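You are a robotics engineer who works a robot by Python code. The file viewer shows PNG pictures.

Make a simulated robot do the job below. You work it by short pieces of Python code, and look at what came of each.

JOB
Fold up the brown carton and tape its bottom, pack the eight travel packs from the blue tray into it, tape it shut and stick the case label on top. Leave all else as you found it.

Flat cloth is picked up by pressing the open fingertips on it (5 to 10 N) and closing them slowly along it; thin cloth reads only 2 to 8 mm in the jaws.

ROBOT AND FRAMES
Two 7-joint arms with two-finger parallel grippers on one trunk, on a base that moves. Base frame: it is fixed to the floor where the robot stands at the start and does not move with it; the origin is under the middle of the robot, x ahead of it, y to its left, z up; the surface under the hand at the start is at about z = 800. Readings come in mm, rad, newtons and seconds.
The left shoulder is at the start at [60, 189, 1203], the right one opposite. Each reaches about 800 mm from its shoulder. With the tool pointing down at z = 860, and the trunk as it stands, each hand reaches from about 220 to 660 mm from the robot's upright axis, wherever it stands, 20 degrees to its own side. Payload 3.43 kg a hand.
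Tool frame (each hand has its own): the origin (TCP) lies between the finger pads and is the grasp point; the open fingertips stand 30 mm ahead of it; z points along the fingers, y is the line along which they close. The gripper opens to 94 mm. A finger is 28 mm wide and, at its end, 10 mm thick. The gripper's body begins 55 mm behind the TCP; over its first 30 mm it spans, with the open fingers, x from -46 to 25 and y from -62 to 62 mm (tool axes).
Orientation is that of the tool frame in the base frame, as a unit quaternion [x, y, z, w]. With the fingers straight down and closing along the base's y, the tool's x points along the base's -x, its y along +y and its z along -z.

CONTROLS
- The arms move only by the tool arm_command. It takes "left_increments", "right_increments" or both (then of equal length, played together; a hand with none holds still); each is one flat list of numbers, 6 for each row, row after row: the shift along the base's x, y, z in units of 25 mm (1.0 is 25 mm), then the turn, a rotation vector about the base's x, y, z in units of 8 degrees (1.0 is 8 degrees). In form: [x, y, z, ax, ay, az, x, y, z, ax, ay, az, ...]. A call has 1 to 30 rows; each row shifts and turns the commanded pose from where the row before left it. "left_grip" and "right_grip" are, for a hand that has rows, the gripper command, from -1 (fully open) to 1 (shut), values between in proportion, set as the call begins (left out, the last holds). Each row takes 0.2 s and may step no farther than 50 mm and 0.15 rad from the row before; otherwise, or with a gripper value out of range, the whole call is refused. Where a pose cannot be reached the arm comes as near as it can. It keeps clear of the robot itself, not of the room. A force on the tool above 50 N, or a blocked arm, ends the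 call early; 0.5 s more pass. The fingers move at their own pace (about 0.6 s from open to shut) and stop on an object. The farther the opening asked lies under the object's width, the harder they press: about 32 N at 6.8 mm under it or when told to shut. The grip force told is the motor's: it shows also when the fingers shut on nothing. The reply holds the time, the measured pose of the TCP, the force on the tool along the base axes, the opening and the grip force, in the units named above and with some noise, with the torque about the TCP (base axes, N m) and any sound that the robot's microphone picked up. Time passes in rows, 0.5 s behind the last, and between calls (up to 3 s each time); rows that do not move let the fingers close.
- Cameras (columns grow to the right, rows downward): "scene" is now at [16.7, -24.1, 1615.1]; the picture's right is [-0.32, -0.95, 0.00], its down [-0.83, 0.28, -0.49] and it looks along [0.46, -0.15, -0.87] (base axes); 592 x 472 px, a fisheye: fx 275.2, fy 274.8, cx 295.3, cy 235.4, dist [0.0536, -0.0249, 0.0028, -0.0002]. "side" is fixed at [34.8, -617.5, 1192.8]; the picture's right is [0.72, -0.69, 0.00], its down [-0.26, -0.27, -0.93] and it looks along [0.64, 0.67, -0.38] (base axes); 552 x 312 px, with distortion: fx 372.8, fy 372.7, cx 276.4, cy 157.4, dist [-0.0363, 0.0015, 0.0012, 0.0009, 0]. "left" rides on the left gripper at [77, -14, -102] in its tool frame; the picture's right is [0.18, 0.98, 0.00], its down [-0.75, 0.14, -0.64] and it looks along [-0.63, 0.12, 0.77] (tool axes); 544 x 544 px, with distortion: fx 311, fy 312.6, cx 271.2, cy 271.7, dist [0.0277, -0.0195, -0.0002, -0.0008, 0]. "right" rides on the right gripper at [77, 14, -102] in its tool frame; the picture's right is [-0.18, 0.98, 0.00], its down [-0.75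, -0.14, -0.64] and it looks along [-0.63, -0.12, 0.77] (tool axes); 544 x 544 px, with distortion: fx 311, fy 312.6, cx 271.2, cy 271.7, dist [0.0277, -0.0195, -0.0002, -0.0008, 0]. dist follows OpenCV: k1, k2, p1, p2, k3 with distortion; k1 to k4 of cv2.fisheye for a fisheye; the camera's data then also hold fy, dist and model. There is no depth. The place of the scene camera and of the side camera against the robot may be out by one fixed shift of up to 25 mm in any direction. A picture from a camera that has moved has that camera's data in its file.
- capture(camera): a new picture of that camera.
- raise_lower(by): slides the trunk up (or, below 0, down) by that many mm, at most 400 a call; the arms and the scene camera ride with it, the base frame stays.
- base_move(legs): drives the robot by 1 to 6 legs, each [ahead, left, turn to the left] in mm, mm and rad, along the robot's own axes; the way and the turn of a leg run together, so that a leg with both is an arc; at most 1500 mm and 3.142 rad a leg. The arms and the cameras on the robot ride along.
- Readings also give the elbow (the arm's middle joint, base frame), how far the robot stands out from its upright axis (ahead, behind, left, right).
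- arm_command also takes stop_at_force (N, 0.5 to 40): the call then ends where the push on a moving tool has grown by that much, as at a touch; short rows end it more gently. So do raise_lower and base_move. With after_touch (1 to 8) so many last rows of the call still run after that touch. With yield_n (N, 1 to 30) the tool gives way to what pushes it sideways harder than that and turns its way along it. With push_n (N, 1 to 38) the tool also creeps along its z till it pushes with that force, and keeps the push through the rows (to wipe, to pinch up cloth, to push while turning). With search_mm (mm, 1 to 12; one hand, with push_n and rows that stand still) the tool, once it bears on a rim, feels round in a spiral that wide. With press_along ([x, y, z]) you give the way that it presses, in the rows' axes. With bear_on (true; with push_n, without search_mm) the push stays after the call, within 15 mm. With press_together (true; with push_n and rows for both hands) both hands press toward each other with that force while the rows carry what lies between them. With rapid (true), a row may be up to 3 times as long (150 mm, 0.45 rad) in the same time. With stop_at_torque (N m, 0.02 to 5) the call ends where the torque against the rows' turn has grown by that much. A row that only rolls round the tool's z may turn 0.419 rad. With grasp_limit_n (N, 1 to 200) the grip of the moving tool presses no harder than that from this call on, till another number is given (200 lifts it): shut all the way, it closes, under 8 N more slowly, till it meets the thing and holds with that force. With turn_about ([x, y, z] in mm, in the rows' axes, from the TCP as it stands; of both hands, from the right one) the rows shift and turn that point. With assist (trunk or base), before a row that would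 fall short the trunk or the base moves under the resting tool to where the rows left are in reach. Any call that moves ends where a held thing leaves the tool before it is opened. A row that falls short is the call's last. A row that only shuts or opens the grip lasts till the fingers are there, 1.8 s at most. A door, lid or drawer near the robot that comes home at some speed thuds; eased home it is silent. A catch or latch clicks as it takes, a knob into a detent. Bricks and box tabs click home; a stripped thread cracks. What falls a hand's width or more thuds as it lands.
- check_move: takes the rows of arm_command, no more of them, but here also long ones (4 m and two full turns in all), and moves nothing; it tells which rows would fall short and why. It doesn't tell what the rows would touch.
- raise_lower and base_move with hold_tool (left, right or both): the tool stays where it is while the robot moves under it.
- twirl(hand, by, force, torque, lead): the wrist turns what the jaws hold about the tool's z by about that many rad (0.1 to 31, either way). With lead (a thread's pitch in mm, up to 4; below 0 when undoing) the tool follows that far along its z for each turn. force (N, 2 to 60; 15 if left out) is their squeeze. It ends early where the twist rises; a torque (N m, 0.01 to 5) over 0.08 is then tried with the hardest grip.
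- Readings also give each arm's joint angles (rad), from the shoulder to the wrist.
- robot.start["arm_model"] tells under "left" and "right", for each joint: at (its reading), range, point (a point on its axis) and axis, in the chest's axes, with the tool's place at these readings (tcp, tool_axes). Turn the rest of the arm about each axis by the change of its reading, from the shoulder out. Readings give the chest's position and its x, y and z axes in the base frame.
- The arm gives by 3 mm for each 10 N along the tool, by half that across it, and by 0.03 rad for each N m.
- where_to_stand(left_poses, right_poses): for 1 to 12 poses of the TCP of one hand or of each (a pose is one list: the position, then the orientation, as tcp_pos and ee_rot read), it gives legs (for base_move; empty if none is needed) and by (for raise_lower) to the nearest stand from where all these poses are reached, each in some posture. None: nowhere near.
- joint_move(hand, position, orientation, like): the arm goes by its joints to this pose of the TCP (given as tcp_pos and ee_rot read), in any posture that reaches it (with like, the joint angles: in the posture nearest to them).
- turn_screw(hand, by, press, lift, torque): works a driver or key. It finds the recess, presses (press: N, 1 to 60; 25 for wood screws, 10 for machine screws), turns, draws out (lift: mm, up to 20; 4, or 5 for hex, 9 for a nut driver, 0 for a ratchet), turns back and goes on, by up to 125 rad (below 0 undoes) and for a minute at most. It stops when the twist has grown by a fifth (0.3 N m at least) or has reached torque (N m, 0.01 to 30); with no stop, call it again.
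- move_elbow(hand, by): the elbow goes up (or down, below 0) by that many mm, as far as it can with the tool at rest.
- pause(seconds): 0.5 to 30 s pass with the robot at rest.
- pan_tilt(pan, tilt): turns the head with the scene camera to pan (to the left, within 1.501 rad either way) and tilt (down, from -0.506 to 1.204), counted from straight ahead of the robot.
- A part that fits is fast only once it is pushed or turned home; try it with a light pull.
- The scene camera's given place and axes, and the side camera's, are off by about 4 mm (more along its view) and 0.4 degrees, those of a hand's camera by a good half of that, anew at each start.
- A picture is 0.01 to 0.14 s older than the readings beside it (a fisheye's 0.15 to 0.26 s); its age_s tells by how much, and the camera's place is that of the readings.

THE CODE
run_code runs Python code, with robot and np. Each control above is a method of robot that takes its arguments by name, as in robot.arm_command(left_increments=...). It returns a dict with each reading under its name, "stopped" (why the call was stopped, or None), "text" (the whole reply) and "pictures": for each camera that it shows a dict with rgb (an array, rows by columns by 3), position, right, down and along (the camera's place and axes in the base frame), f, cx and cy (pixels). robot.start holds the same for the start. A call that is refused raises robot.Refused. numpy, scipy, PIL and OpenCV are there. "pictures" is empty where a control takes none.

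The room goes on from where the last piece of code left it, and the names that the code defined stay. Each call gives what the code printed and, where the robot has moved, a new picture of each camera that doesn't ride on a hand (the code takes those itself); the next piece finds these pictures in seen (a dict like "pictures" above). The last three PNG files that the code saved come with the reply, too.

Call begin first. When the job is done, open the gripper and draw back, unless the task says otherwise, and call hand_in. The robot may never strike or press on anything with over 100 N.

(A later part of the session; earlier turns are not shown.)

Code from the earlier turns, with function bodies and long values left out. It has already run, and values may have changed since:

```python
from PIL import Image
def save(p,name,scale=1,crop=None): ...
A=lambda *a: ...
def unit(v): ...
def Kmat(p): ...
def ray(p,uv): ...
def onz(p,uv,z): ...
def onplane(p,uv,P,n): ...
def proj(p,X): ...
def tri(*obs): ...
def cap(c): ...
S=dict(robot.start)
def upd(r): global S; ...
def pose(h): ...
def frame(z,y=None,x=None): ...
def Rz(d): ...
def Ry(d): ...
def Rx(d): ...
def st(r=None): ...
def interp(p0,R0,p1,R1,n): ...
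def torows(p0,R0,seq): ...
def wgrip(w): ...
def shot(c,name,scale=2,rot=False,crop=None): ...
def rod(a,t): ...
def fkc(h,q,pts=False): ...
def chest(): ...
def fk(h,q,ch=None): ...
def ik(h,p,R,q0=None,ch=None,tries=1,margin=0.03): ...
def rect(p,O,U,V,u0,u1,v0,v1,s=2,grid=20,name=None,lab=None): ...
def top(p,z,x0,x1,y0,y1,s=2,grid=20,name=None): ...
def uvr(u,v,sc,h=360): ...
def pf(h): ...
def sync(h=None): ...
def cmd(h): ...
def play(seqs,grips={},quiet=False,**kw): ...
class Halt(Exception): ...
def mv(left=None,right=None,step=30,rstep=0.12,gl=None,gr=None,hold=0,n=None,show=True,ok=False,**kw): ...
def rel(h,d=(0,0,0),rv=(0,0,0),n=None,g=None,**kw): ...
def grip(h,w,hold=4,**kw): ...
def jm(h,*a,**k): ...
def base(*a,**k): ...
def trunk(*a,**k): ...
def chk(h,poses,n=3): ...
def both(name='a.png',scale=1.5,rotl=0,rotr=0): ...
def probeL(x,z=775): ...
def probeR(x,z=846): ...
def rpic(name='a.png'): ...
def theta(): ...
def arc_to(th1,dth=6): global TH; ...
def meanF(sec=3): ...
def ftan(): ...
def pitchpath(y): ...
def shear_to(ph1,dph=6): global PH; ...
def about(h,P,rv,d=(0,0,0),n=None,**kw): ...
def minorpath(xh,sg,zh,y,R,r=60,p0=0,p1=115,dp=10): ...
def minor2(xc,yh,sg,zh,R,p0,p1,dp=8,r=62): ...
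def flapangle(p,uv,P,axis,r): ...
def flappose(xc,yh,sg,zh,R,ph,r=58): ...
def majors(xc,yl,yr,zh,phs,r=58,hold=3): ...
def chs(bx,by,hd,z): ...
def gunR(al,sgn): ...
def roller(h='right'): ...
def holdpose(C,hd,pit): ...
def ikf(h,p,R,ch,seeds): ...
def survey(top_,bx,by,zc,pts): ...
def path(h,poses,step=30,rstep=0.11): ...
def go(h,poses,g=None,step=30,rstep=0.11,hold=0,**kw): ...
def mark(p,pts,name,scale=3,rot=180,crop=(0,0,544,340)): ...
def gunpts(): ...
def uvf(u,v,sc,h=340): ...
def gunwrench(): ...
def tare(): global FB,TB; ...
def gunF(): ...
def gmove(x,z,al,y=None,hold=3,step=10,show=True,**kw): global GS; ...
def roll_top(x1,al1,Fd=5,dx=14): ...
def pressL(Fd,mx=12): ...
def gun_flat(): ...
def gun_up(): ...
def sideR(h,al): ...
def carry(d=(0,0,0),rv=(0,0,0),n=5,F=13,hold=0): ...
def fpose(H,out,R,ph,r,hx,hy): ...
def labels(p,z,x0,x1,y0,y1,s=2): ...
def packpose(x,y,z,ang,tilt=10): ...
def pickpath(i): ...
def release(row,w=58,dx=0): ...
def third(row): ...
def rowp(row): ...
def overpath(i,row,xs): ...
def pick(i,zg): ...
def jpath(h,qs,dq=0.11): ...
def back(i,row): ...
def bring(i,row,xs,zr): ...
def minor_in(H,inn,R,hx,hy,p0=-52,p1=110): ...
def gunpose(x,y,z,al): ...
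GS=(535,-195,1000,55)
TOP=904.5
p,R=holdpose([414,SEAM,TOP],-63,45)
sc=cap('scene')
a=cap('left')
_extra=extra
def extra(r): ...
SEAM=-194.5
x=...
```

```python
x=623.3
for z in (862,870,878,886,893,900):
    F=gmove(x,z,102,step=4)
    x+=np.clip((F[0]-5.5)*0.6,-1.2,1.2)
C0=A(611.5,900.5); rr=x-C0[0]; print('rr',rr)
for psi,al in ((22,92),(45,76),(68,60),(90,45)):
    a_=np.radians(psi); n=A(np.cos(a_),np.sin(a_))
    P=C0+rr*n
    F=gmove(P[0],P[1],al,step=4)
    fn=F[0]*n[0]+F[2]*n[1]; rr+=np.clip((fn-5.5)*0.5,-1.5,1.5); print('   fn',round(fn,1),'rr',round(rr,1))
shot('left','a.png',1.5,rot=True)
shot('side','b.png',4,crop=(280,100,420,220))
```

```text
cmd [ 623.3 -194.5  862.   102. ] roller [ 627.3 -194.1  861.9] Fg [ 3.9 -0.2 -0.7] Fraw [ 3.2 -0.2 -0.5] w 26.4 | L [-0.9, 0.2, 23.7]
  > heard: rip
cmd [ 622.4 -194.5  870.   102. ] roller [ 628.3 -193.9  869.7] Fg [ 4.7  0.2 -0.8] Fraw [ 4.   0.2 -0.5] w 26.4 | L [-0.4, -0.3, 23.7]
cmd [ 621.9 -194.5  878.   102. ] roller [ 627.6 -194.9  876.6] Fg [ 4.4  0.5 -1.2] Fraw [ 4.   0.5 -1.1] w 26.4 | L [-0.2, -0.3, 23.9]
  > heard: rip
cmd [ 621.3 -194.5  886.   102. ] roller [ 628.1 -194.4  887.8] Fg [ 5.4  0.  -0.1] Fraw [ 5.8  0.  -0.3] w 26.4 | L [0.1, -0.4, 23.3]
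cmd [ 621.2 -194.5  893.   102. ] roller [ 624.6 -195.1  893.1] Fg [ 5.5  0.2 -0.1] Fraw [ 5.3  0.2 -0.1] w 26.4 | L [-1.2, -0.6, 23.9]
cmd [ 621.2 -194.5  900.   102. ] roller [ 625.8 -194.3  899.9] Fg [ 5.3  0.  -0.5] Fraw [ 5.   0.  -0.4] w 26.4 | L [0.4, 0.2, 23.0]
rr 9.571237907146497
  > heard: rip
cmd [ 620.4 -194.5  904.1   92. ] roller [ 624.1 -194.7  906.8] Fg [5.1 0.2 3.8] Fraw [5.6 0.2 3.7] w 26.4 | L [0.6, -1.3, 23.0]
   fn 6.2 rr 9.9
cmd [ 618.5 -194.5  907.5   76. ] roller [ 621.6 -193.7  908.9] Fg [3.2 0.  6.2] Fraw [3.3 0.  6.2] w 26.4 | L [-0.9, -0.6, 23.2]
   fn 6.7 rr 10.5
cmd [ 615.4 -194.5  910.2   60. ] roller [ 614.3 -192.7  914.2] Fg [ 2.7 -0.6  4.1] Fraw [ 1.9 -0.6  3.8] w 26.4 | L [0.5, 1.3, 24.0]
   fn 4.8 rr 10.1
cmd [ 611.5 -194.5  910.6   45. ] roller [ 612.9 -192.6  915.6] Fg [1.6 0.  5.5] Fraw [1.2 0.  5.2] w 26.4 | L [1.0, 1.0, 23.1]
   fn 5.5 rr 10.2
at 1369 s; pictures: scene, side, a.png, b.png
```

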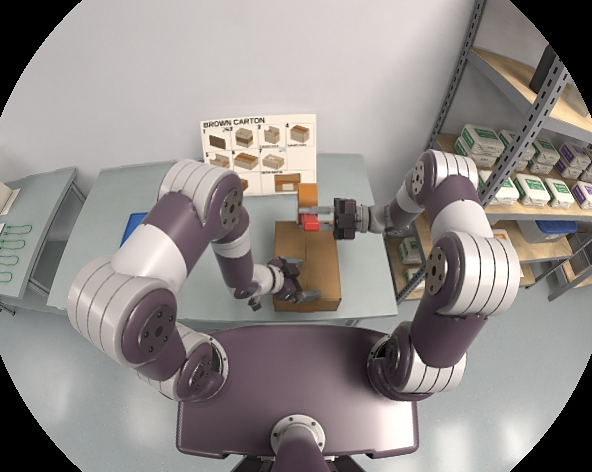

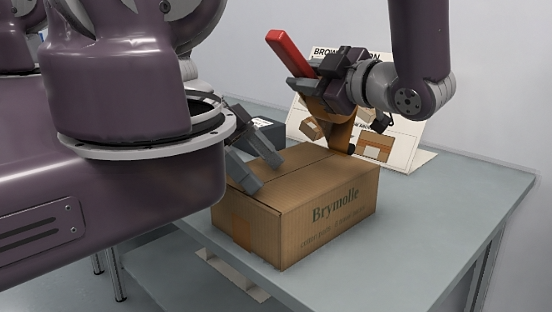

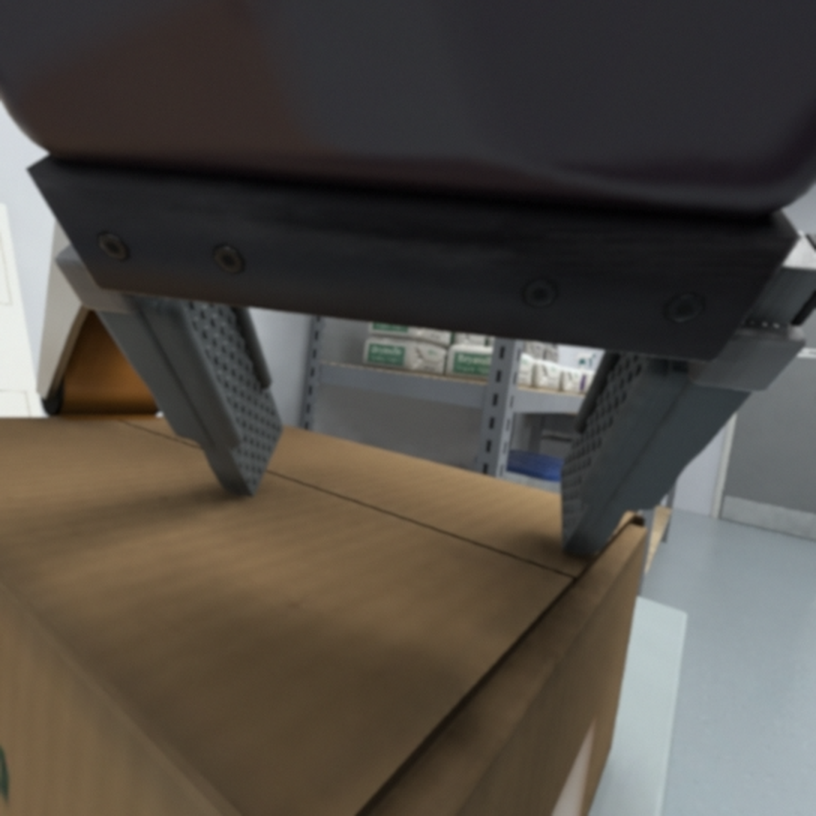

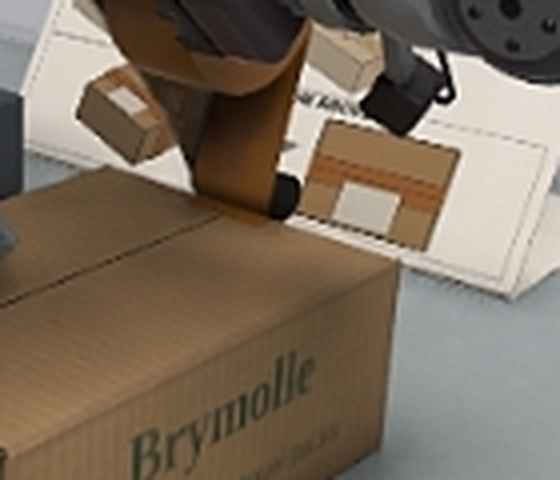

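```python
GS=(GS[0],SEAM-1,GS[2],GS[3])
roll_top(500,50,Fd=6,dx=12)
a=shot('left','a.png',1.5,rot=True)
shot('side','b.png',4,crop=(240,100,400,220))
top(a,904.5,440,640,-260,-130,4,10,'c.png')
```

```text
cmd [ 600.4 -195.5  910.5   45.5] roller [ 600.  -193.6  916.3] Fg [0.5 0.3 8.1] Fraw [-0.   0.3  7.6] w 26.4 | L [0.6, -0.6, 23.6]
  > heard: rip
cmd [ 589.2 -195.5  911.2   46. ] roller [ 588.3 -194.5  915.8] Fg [1.  0.3 7. ] Fraw [0.8 0.3 6.8] w 26.4 | L [-0.4, 0.6, 22.9]
cmd [ 578.  -195.5  911.5   46.5] roller [ 576.8 -193.9  916.2] Fg [ 0.6 -0.2  6.2] Fraw [-0.5 -0.2  5.5] w 26.4 | L [0.1, 0.5, 23.1]
  > heard: rip
cmd [ 566.9 -195.5  911.6   47. ] roller [ 566.  -195.1  916.1] Fg [ 0.1 -0.3  7.3] Fraw [ 0.2 -0.3  7.4] w 26.4 | L [0.4, 0.0, 23.0]
cmd [ 555.8 -195.5  912.1   47.5] roller [ 556.7 -195.8  915.6] Fg [-0.3  0.3  7.2] Fraw [-0.9  0.3  6.7] w 26.4 | L [0.6, 0.6, 22.0]
  > heard: rip
cmd [ 544.6 -195.5  912.5   48. ] roller [ 543.2 -195.4  916.6] Fg [-0.2 -0.6  3.8] Fraw [-0.7 -0.6  3.5] w 26.4 | L [0.4, 0.6, 22.8]
cmd [ 533.4 -195.5  911.7   48.5] roller [ 532.5 -195.1  915.5] Fg [ 0.2 -0.4  6.2] Fraw [ 0.5 -0.4  6.3] w 26.4 | L [0.5, 0.1, 22.9]
  > heard: rip
cmd [ 522.3 -195.5  911.8   49. ] roller [ 522.4 -195.2  915.6] Fg [ 0.2 -0.2  5.1] Fraw [-0.6 -0.2  4.6] w 26.4 | L [0.9, 0.4, 23.3]
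cmd [ 511.2 -195.5  911.5   49.5] roller [ 509.9 -194.3  916.4] Fg [-0.1  0.1  7.1] Fraw [-0.7  0.1  6.7] w 26.4 | L [0.1, -0.8, 22.6]
  > heard: rip
cmd [ 500.  -195.5  911.8   50. ] roller [ 499.2 -196.5  916.4] Fg [0.5 1.  7.9] Fraw [0.4 1.  7.8] w 26.4 | L [-0.3, -0.2, 22.9]
at 1380 s; pictures: scene, side, a.png, b.png, c.png
```

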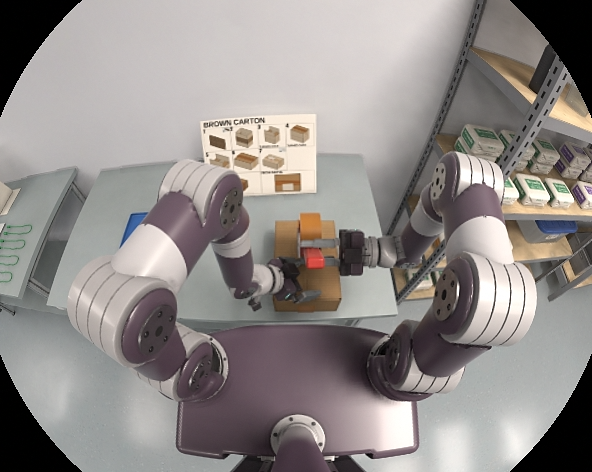

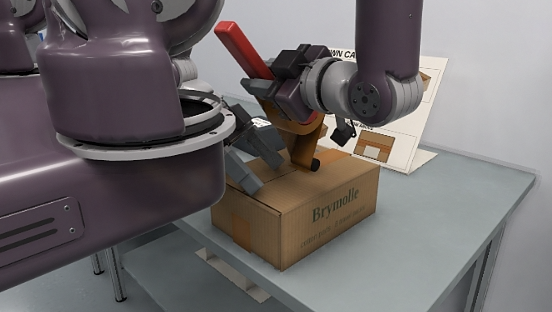

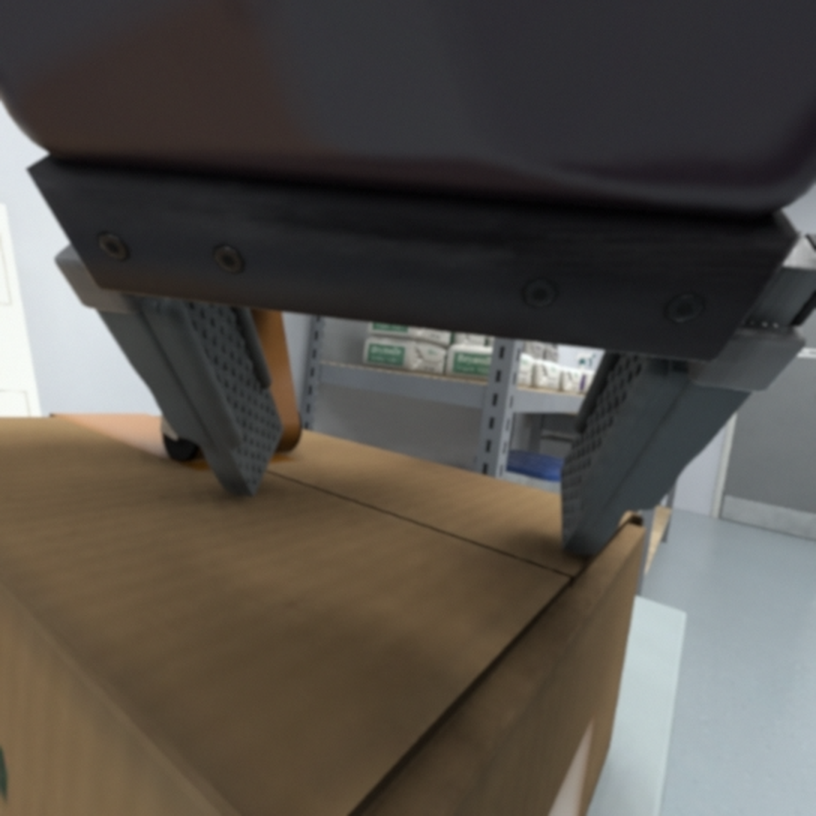

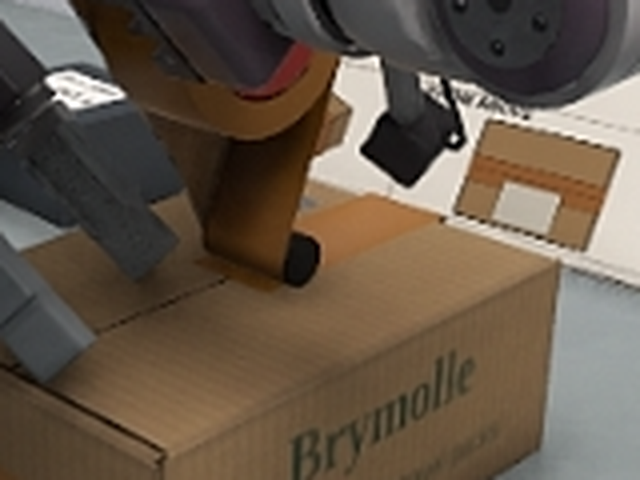

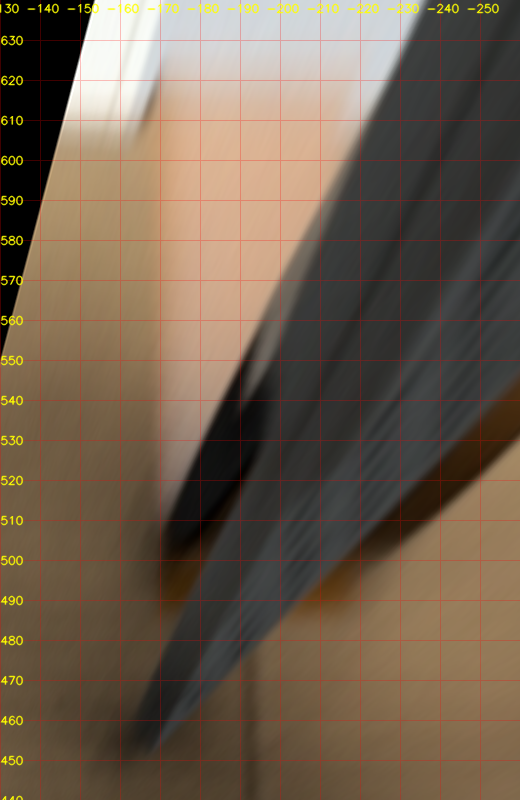

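```python
sync('left')
p,R=cmd('left')
mv(left=(p+A(0,0,12),R),step=4,hold=1)
go('left',[(p+A(0,0,12)-110*R.as_matrix()[:,2],R),(holdpose([440,SEAM+150,TOP+90],-85,50))],step=20)
print(gunF(),roller())
bx,by_,bh=S['robot x, y, heading']
base([-160-bx,0,0],hold_tool='right')
print(gunF(),roller()); st()
shot('side','b.png',4,crop=(200,100,400,260))
```

```text
left [ 402.8 -176.4  938. ] err [ 1.9  1.6 -9.4] 0.9deg F [0.0, 0.0, 0.6] w 93.7 g 0.0
left [ 439.5  -22.7 1017.4] F [-0.4  0.9  0.9] T [-0.03, 0.0, 0.02] w 93.7 
  q [0.288, 0.321, 0.578, 2.016, -2.012, -0.754, 0.33]
[-0.9  0.5 10.8] [ 500.2 -195.8  916.2]
base [-155.9, -161.1, -0.006] chest [-155.3, -159.6, 1210.3] None
[-0.8  0.2  9.4] [ 503.8 -197.3  915.1]
left [ 196.5  -21.9 1017.3] z [0.05, -0.63, -0.77] y [1.0, 0.08, -0.0] F [0.2, 0.4, 0.3] T [-0.01, -0.02, 0.05] w 93.7 g 0.0
right [ 404.2 -203.9 1080.9] z [0.05, 1.0, -0.06] y [-0.76, -0.0, -0.65] F [-0.6, 0.0, 5.3] T [0.0, -0.56, 0.03] w 26.4 g 32.0
t 1389.5 stopped None
at 1389 s; pictures: scene, side, b.png
```

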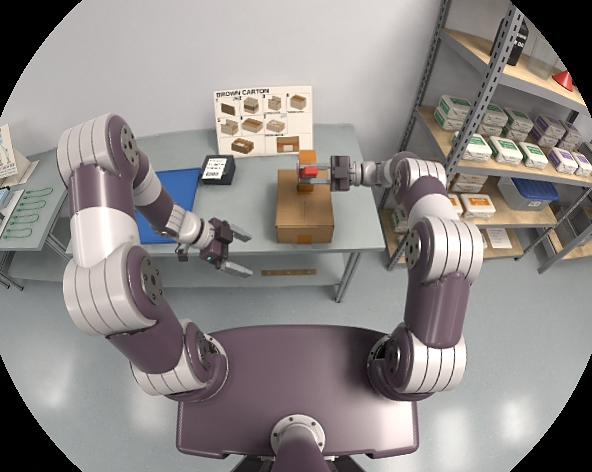

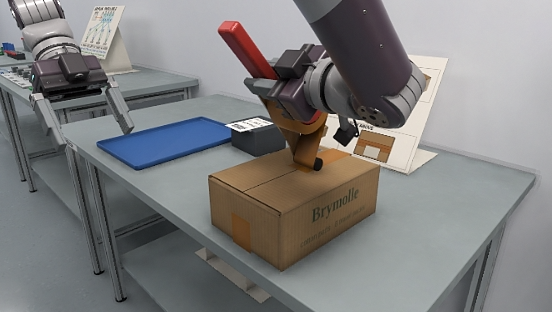

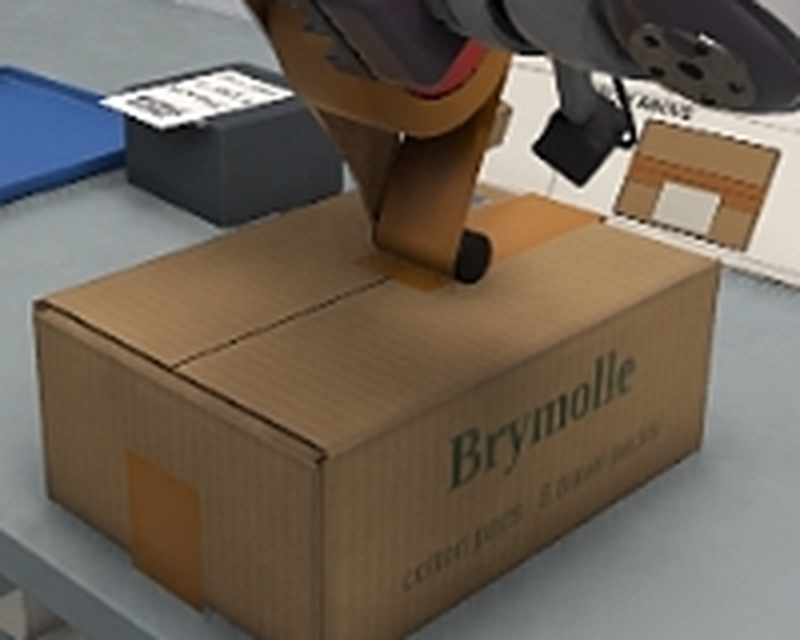

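```python
p,R=holdpose([450,SEAM+64,TOP],-85,50); print(p)
go('left',[(p+A(0,50,70),R),(p+A(0,0,15),R)],step=25,hold=1)
mv(left=(p+A(0,0,-2),R),step=5,hold=2)
pressL(22)
GS=(502,SEAM-1,911.8,50)
mv(right=gunpose(*GS),hold=2); print(gunF(),roller())
roll_top(372,36,Fd=6,dx=12)
a=shot('left','a.png',1.5,rot=True)
top(a,904.5,330,560,-260,-130,4,10,'c.png')
```

```text
[ 448.3 -111.3  936.5]
left [ 446.5 -111.9  952.4] F [-0.5  0.2 -0.2] T [0.01, -0.01, -0.04] w 93.7 
  q [-0.003, 1.161, 0.152, 1.025, -2.239, -0.951, 1.068]
left [ 448.6 -112.   936.3] err [ 0.3 -0.7  1.8] 0.2deg F [-0.4, -0.3, 1.3] w 93.7 g 0.0
left [ 448.7 -111.   935.9] F [-6.6 -1.6 24.5] T [-0.28, 0.17, -0.02] w 93.7 
  > heard: rip
right [ 403.9 -204.1 1081.9] err [-0.9 -1.5  2.9] 0.8deg F [-0.4, 0.3, 1.7] w 26.4 g 32.0
[-0.5  0.5  5.8] [ 503.2 -198.3  915.9]
cmd [ 490.2 -195.5  911.7   48.7] roller [ 490.7 -195.8  916.1] Fg [ 0.6 -0.1  6.5] Fraw [ 0.8 -0.1  6.6] w 26.4 | L [-4.2, -1.7, 22.7]
  > heard: rip
cmd [ 478.4 -195.5  911.9   47.5] roller [ 479.1 -196.8  915.5] Fg [0.9 1.1 6.9] Fraw [0.7 1.1 6.7] w 26.4 | L [-4.7, -1.7, 24.4]
cmd [ 466.5 -195.5  912.2   46.2] roller [ 467.4 -196.6  916.2] Fg [0.3 0.1 6.6] Fraw [0.  0.1 6.4] w 26.4 | L [-4.7, -1.4, 23.4]
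  > heard: rip
cmd [ 454.7 -195.5  912.4   44.9] roller [ 454.6 -195.7  916.9] Fg [-0.3 -0.3  5.3] Fraw [-0.2 -0.3  5.4] w 26.4 | L [-4.5, -0.3, 22.7]
cmd [ 442.9 -195.5  912.2   43.6] roller [ 444.8 -198.4  916.2] Fg [-0.9 -0.5  5.6] Fraw [-1.2 -0.5  5.3] w 26.4 | L [-3.9, -0.7, 23.6]
  > heard: rip
cmd [ 431.1 -195.5  912.    42.4] roller [ 432.5 -197.6  916.1] Fg [0.4 0.  4.7] Fraw [-0.2  0.   4.1] w 26.4 | L [-5.3, -1.8, 23.0]
cmd [ 419.3 -195.5  911.6   41.1] roller [ 421.3 -198.3  915.6] Fg [0.1 1.  6.8] Fraw [-0.   1.   6.6] w 26.4 | L [-4.6, -1.6, 23.0]
  > heard: rip
cmd [ 407.5 -195.5  911.9   39.8] roller [ 410.4 -198.2  915.3] Fg [-0.7  0.   9. ] Fraw [-1.1  0.   8.7] w 26.4 | L [-3.7, -0.5, 23.3]
cmd [ 395.6 -195.5  912.9   38.5] roller [ 397.1 -196.   917.3] Fg [0.2 0.6 5.3] Fraw [0.2 0.6 5.3] w 26.4 | L [-4.4, -1.0, 23.2]
  > heard: rip
cmd [ 383.8 -195.5  912.7   37.3] roller [ 384.7 -195.7  917. ] Fg [-0.7 -0.4  7.1] Fraw [-1.4 -0.4  6.4] w 26.4 | L [-3.4, -1.9, 21.5]
cmd [ 372.  -195.5  913.1   36. ] roller [ 374.1 -196.5  915.7] Fg [-0.4 -0.8  5.2] Fraw [-0.7 -0.8  5. ] w 26.4 | L [-3.2, -2.6, 22.9]
at 1415 s; pictures: scene, side, a.png, c.png
```

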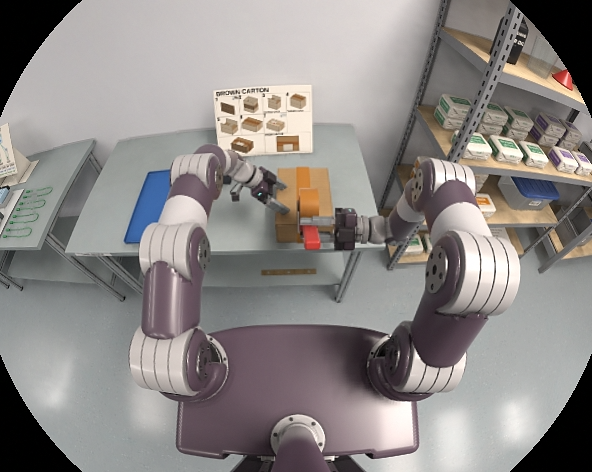

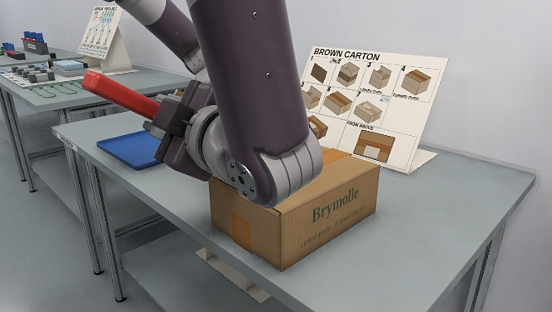

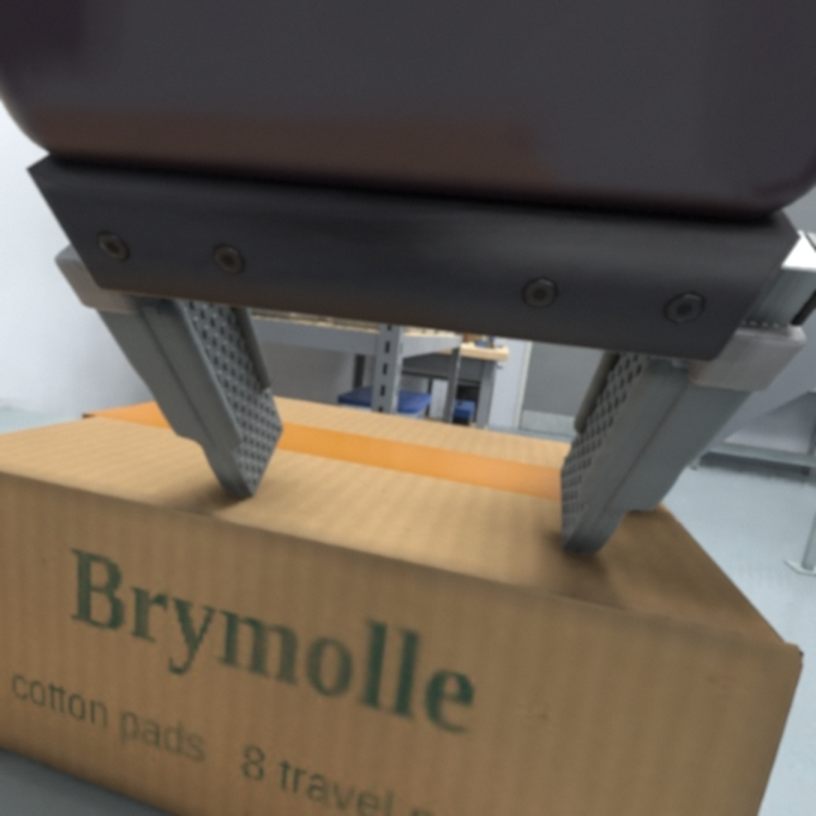

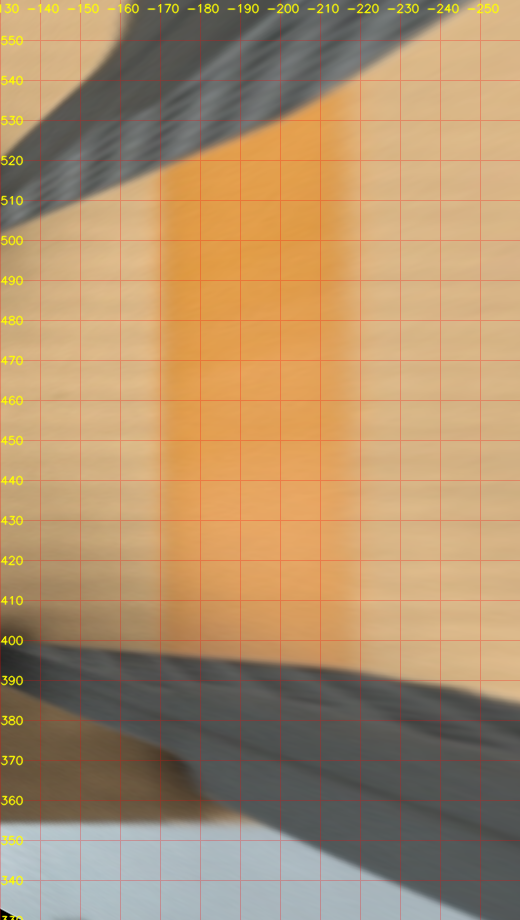

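```python
print(chk('right',[gunpose(356,SEAM,912,35),gunpose(345,SEAM,900,22),gunpose(345,SEAM,846,22),gunpose(345,SEAM,846,50)],4))
roll_top(357,35,Fd=6,dx=8)
C1=A(357,900.5); rr=GS[2]-C1[1]; print('rr',rr)
for psi,al in ((22,32),(45,28),(68,25),(90,22)):
    a_=np.radians(psi); n=A(-np.sin(a_),np.cos(a_))
    P=C1+rr*n
    F=gmove(P[0],P[1],al,step=4)
    fn=F[0]*n[0]+F[2]*n[1]; rr+=np.clip((fn-6)*0.5,-1.5,2); print('   fn',round(fn,1),'rr',round(rr,1))
x=C1[0]-rr
for z in (894,886,878,870,862,854,847):
    F=gmove(x,z,22,step=4)
    x-=np.clip((-F[0]-6.3)*0.5,-1.2,1.5)
shot('left','a.png',1.5,rot=True)
```

```text
every row is in reach
  > heard: rip
cmd [ 364.5 -195.5  912.8   35.5] roller [ 365.9 -197.9  915.5] Fg [-0.9 -0.2  5. ] Fraw [-0.5 -0.2  5.4] w 26.4 | L [-4.6, -2.1, 22.9]
cmd [ 357.  -195.5  912.4   35. ] roller [ 359.7 -197.4  917. ] Fg [0.3 0.  5.2] Fraw [0.1 0.  5. ] w 26.4 | L [-3.8, -2.0, 21.6]
rr 11.948672908796084
cmd [ 352.5 -195.5  911.6   32. ] roller [ 353.7 -196.3  916.5] Fg [ 0.2 -0.2  5. ] Fraw [-0.  -0.2  4.7] w 26.4 | L [-3.6, -0.8, 22.7]
   fn 4.6 rr 11.2
cmd [ 349.1 -195.5  908.4   28. ] roller [ 351.7 -196.1  914. ] Fg [-1.6  0.8  8.5] Fraw [-1.1  0.8  9.1] w 26.4 | L [-2.6, -1.4, 21.8]
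   fn 7.1 rr 11.8
cmd [ 346.1 -195.5  904.9   25. ] roller [ 344.7 -194.2  909.1] Fg [-8.1 -0.2  9.6] Fraw [-8.6 -0.2  8.8] w 26.4 | L [-0.3, -1.8, 21.5]
   fn 11.1 rr 13.8
cmd [ 343.2 -195.5  900.5   22. ] roller [ 343.9 -195.6  909.1] Fg [-6.1  0.5 11.1] Fraw [-6.   0.5 11.2] w 26.4 | L [0.1, -1.4, 20.6]
   fn 6.1 rr 13.9
cmd [ 343.1 -195.5  894.    22. ] roller [ 340.5 -195.8  902.8] Fg [-10.6  -0.1  14.1] Fraw [-10.5  -0.1  14.1] w 27.0 | L [1.9, -0.9, 19.9]
cmd [ 341.6 -195.5  886.    22. ] roller [ 338.4 -193.4  894.1] Fg [-16.6  -0.4  17.7] Fraw [-17.8  -0.4  15.6] w 27.9 | L [4.9, -1.1, 17.4]
cmd [ 340.1 -195.5  878.    22. ] roller [ 336.7 -192.7  887.6] Fg [-16.8  -0.1  18. ] Fraw [-18.6  -0.1  14.9] w 29.4 | L [4.9, -1.5, 18.0]
cmd [ 338.6 -195.5  870.    22. ] roller [ 335.5 -194.1  879.9] Fg [-14.3   0.4  17.4] Fraw [-16.1   0.4  14. ] w 30.0 | L [6.2, -1.1, 18.3]
cmd [ 337.1 -195.5  862.    22. ] roller [ 332.5 -194.9  871.6] Fg [-15.8  -0.2  18.3] Fraw [-17.8  -0.2  14.6] w 32.0 | L [7.0, -1.2, 19.0]
cmd [ 335.6 -195.5  854.    22. ] roller [ 332.1 -193.1  863.5] Fg [-12.2   0.3  16.8] Fraw [-14.4   0.3  12.7] w 33.0 | L [4.5, -0.1, 19.3]
cmd [ 334.1 -195.5  847.    22. ] roller [ 332.  -193.5  857.3] Fg [-13.   -0.8  17.9] Fraw [-15.8  -0.8  13. ] w 33.4 | L [5.9, -0.9, 17.3]
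at 1430 s; pictures: scene, side, a.png
```

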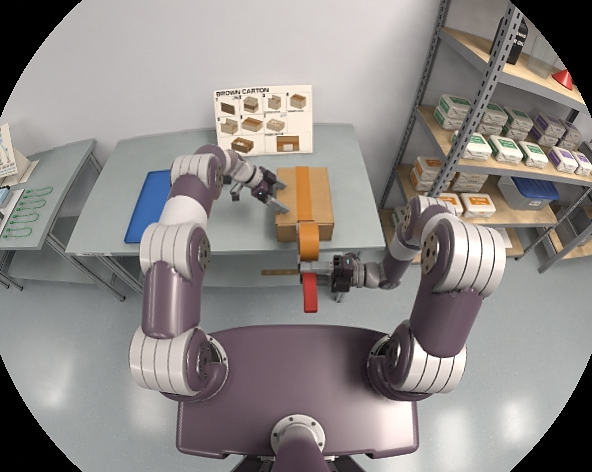

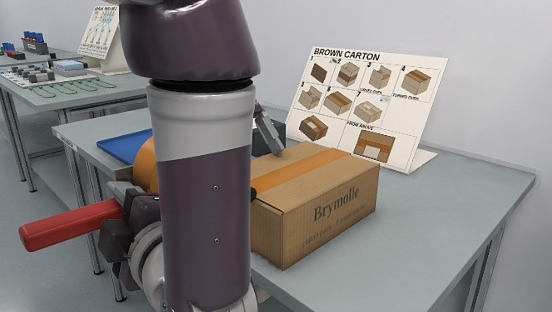

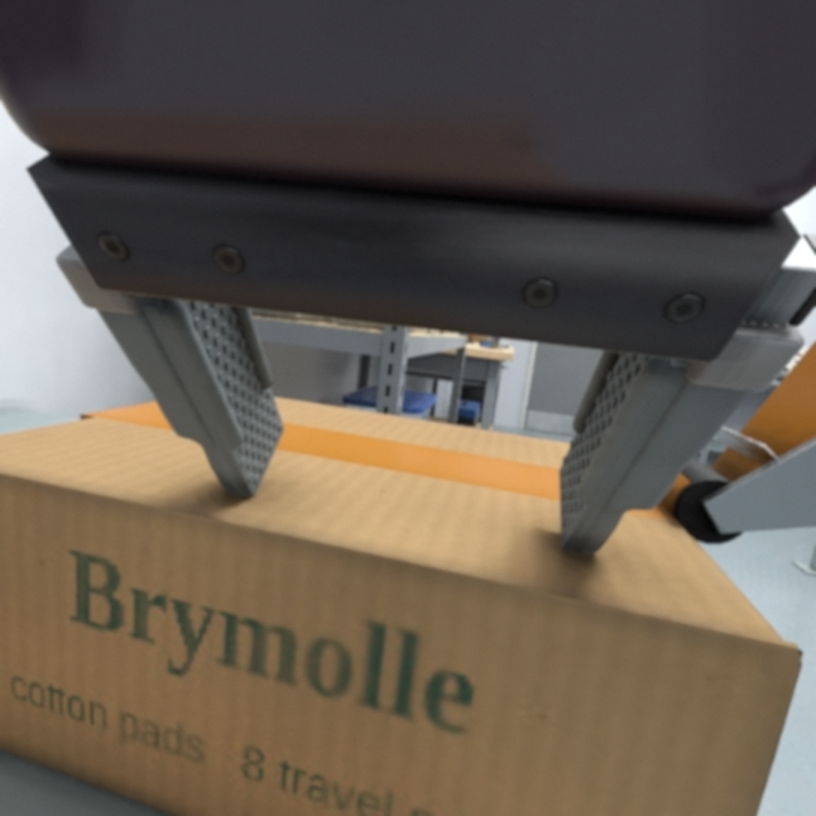

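```python
a=cap('left')
rect(a,[0,-169,0],[1,0,0],[0,0,1],300,400,860,950,6,10,'b.png',(1,1))
for x,z in ((335,858),(336.5,870),(338,882),(339.5,892),(341,900),(342,905)):
    F=gmove(x,z,22,step=4)
    if S['right_width']<26.8 and np.linalg.norm(F)<11: break
a=shot('left','a.png',1.5,rot=True)
rect(a,[0,-169,0],[1,0,0],[0,0,1],300,400,860,950,6,10,'c.png',(1,1))
```

```text
cmd [ 335.  -195.5  858.    22. ] roller [ 333.2 -194.6  862.2] Fg [-11.5   0.6  12.9] Fraw [-13.5   0.6   9.4] w 33.2 | L [4.7, -0.3, 18.6]
cmd [ 336.5 -195.5  870.    22. ] roller [ 335.7 -194.5  873.7] Fg [-2.5  0.4  6.3] Fraw [-3.2  0.4  5. ] w 31.2 | L [-0.2, -1.2, 21.7]
cmd [ 338.  -195.5  882.    22. ] roller [ 339.1 -196.7  884. ] Fg [-3.7 -0.5  6.4] Fraw [-4.3 -0.5  5.3] w 29.2 | L [0.4, -1.2, 20.5]
cmd [ 339.5 -195.5  892.    22. ] roller [ 339.  -194.4  890.2] Fg [ 0.1  0.8 -0. ] Fraw [-0.2  0.8 -0.6] w 26.3 | L [-1.3, -0.3, 22.8]
at 1435 s; pictures: scene, side, b.png, a.png, c.png
```

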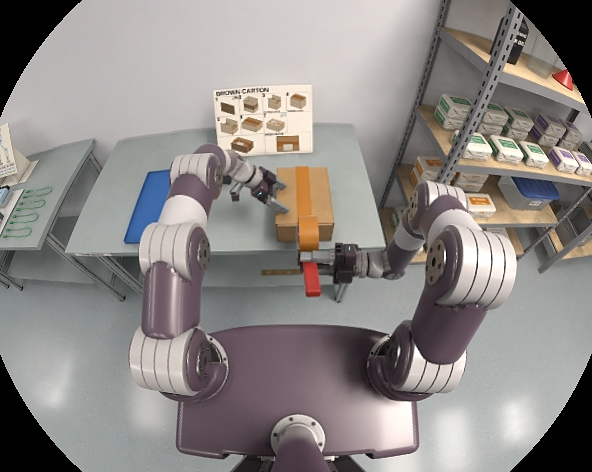

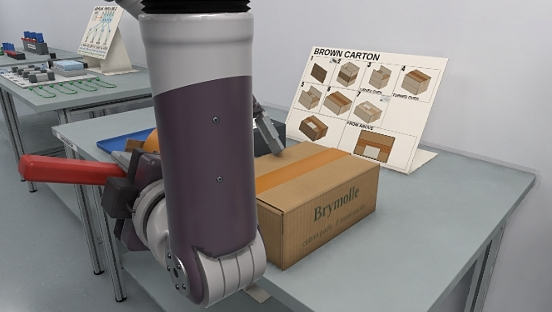

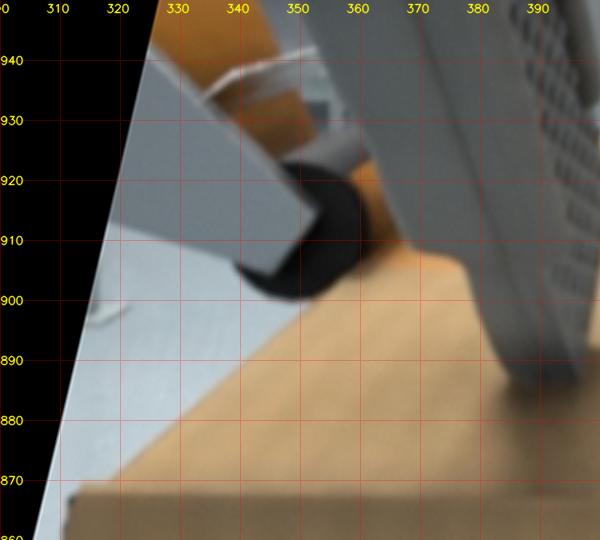

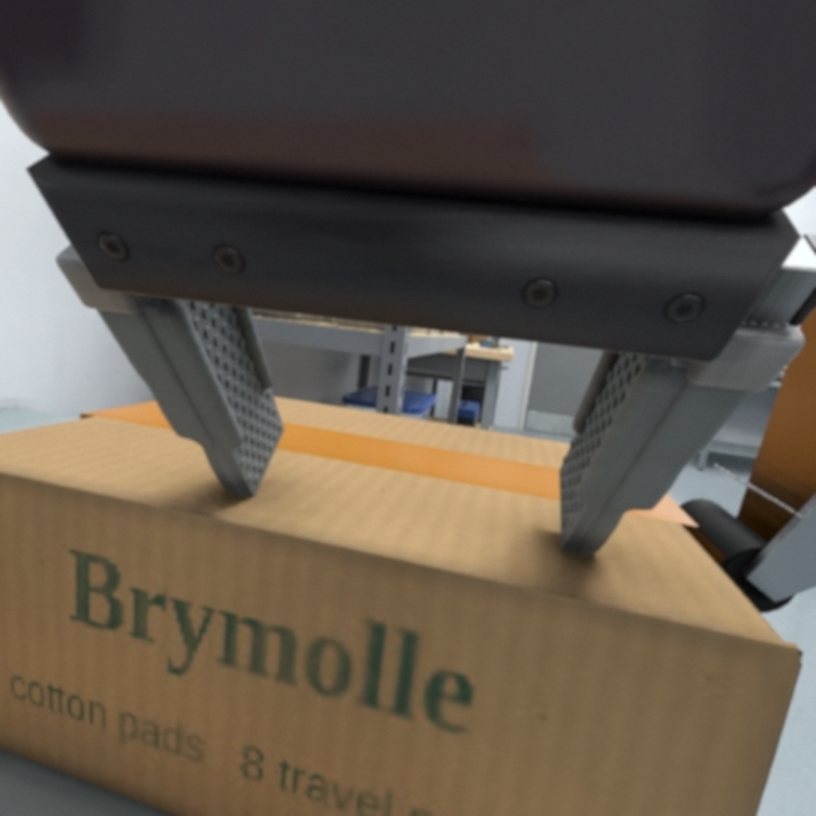

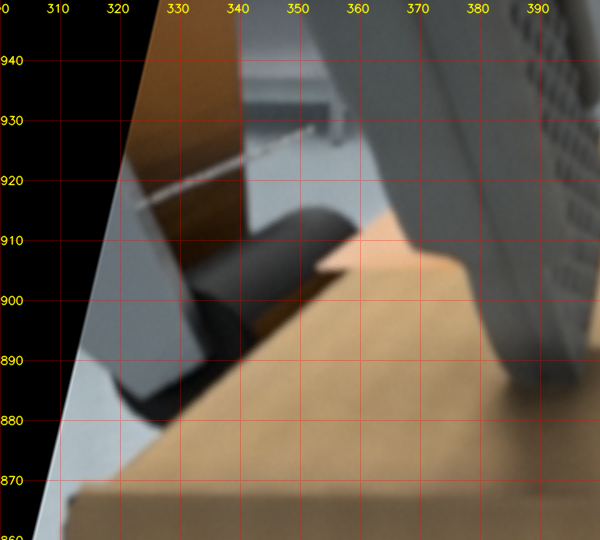

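```python
a=cap('left'); print(a['position'])
Image.fromarray(a['rgb']).crop((0,110,140,280)).rotate(180).resize((980,1190),Image.LANCZOS).save('a.png')
shot('right','b.png',1.2)
sc=cap('scene'); top(sc,950,100,640,-320,-80,2,20,'c.png'); st()
```

```text
[424.   12.  963.8]
left [ 450.9 -110.9  935.2] z [0.06, -0.65, -0.76] y [1.0, 0.09, 0.0] F [-1.3, -0.3, 22.8] T [-0.25, 0.23, 0.2] w 93.6 g 0.2
right [ 175.3 -201.1  993.2] z [0.07, 1.0, -0.03] y [-0.38, -0.0, -0.92] F [0.2, 0.6, -4.5] T [-0.04, 0.28, 0.02] w 26.3 g 31.8
t 1435.4 stopped None
at 1435 s; pictures: a.png, b.png, c.png
```

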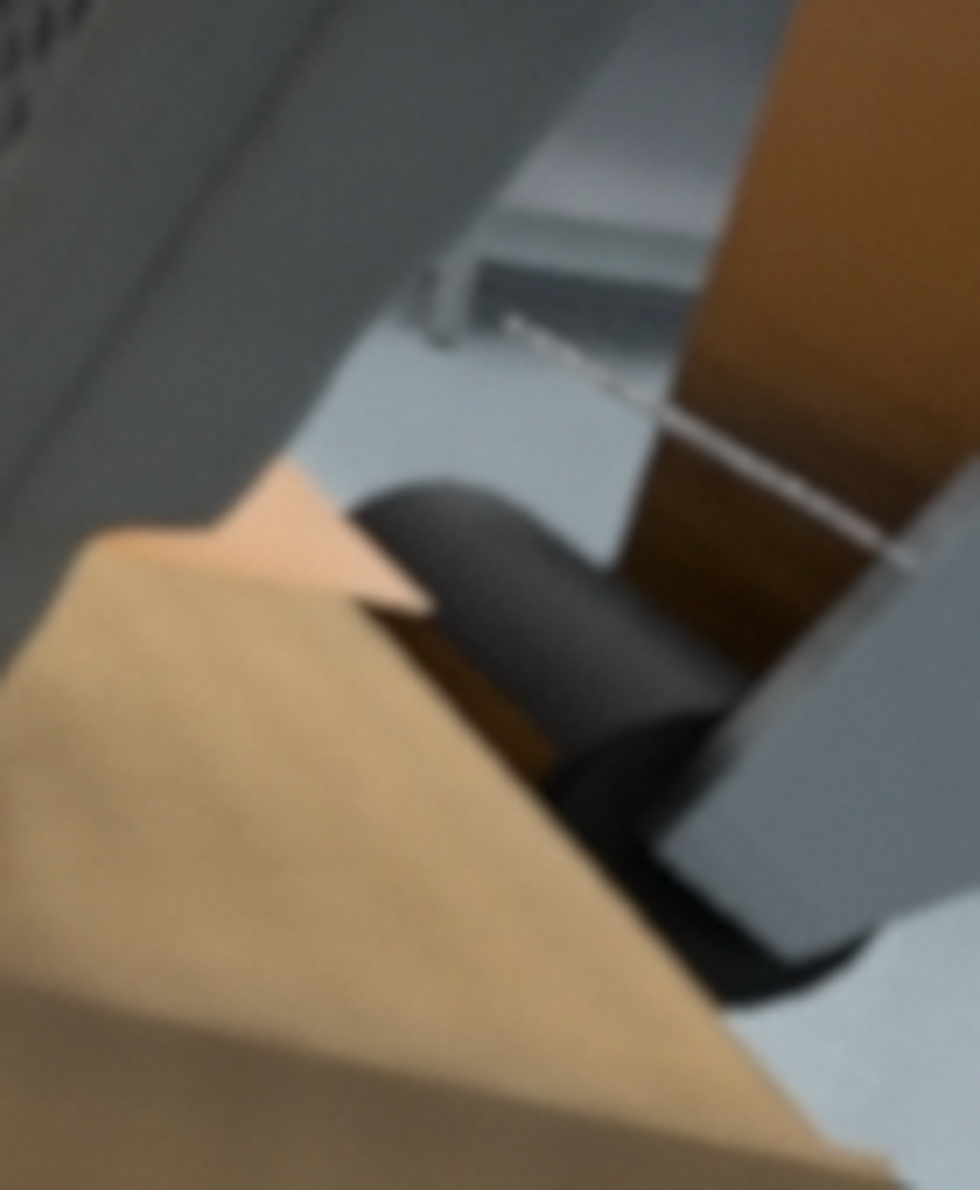

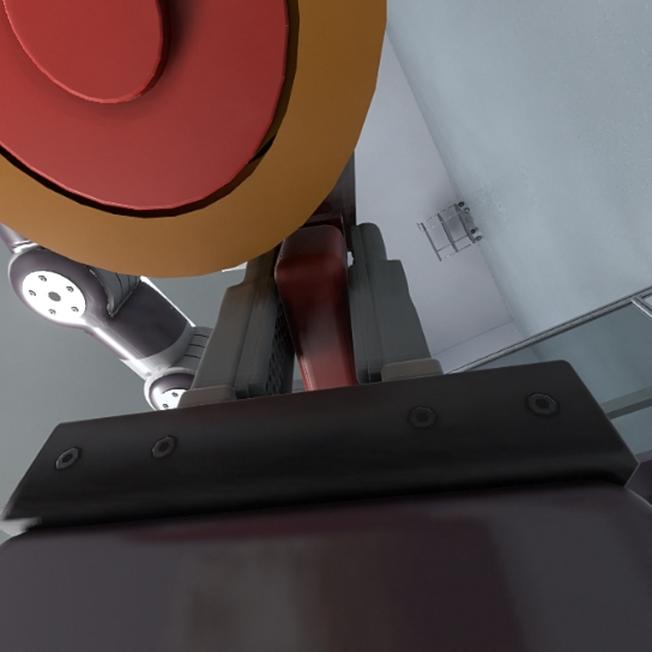

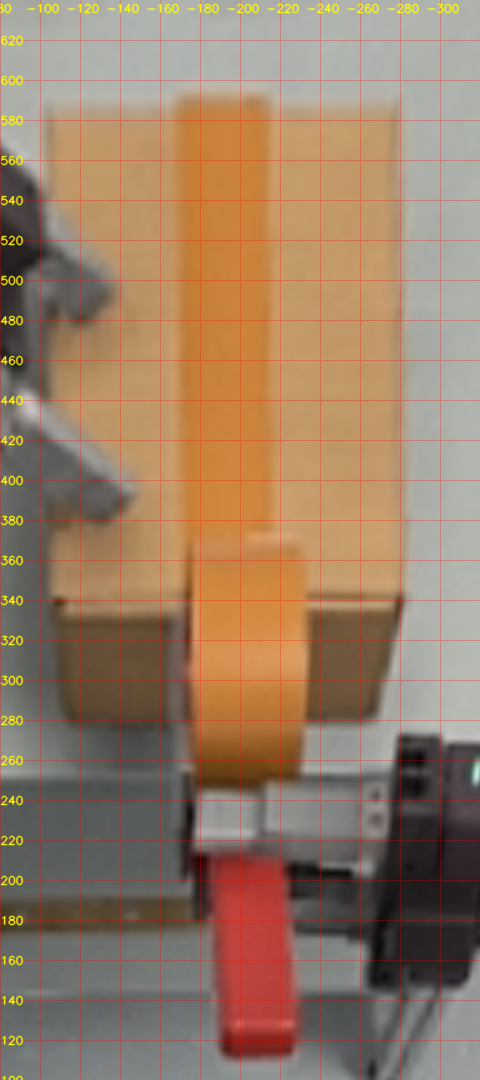

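```python
ROL=A(182,36,21); COM=A(55,-15,11)
sync('right'); rl=roller(); print(rl)
GS=(rl[0],SEAM-0.5,rl[2],22)
gmove(332,893,22,step=3)
tare()
x=332
for i in range(12):
    x+= 2.5 if x<336 else 1.2
    F=gmove(x,893,22,step=3)
    if -F[0]>5.8: break
a=cap('left')
Image.fromarray(a['rgb']).crop((0,110,140,280)).rotate(180).resize((700,850),Image.LANCZOS).save('a.png')
rect(a,[0,-169,0],[1,0,0],[0,0,1],300,400,860,950,6,10,'c.png',(1,1))
```

```text
[ 330.9 -193.9  890.3]
cmd [ 332. -195.  893.   22.] roller [ 331.4 -197.2  891.9] Fg [ 0.3  0.5 -0.4] Fraw [-0.   0.5 -1. ] w 26.3 | L [-1.2, -1.1, 23.4]
tare [-0.1  0.1 -0.1] [0.0, 0.04, 0.0]
cmd [ 334.5 -195.   893.    22. ] roller [ 332.2 -197.1  892. ] Fg [ 0.2  0.  -0.2] Fraw [ 0.2  0.  -0.2] w 26.3 | L [-0.9, -0.1, 22.7]
cmd [ 337. -195.  893.   22.] roller [ 336.7 -195.   894.8] Fg [-0.5  0.5  0.3] Fraw [-0.   0.5  0.9] w 26.3 | L [-2.4, -0.2, 23.4]
cmd [ 338.2 -195.   893.    22. ] roller [ 337.4 -196.5  894.8] Fg [0.  0.3 0. ] Fraw [0.1 0.3 0.1] w 26.3 | L [-2.3, -1.2, 23.3]
cmd [ 339.4 -195.   893.    22. ] roller [ 337.5 -196.4  894.3] Fg [-1.8 -0.1  0.3] Fraw [-1.8 -0.1  0.3] w 26.3 | L [-1.3, -1.0, 22.9]
  > heard: rip
cmd [ 340.6 -195.   893.    22. ] roller [ 338.1 -195.9  894.6] Fg [-3.1  0.6  0.4] Fraw [-2.9  0.6  0.7] w 26.3 | L [0.6, 0.1, 22.1]
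cmd [ 341.8 -195.   893.    22. ] roller [ 338.1 -195.5  892.2] Fg [-5.1  0.   0.1] Fraw [-5.2  0.  -0.1] w 26.3 | L [-0.1, -0.4, 21.1]
cmd [ 343. -195.  893.   22.] roller [ 338.2 -195.7  891.7] Fg [-6.7 -0.8  0.9] Fraw [-6.8 -0.8  0.8] w 26.3 | L [1.0, -0.5, 21.6]
at 1445 s; pictures: scene, side, a.png, c.png
```

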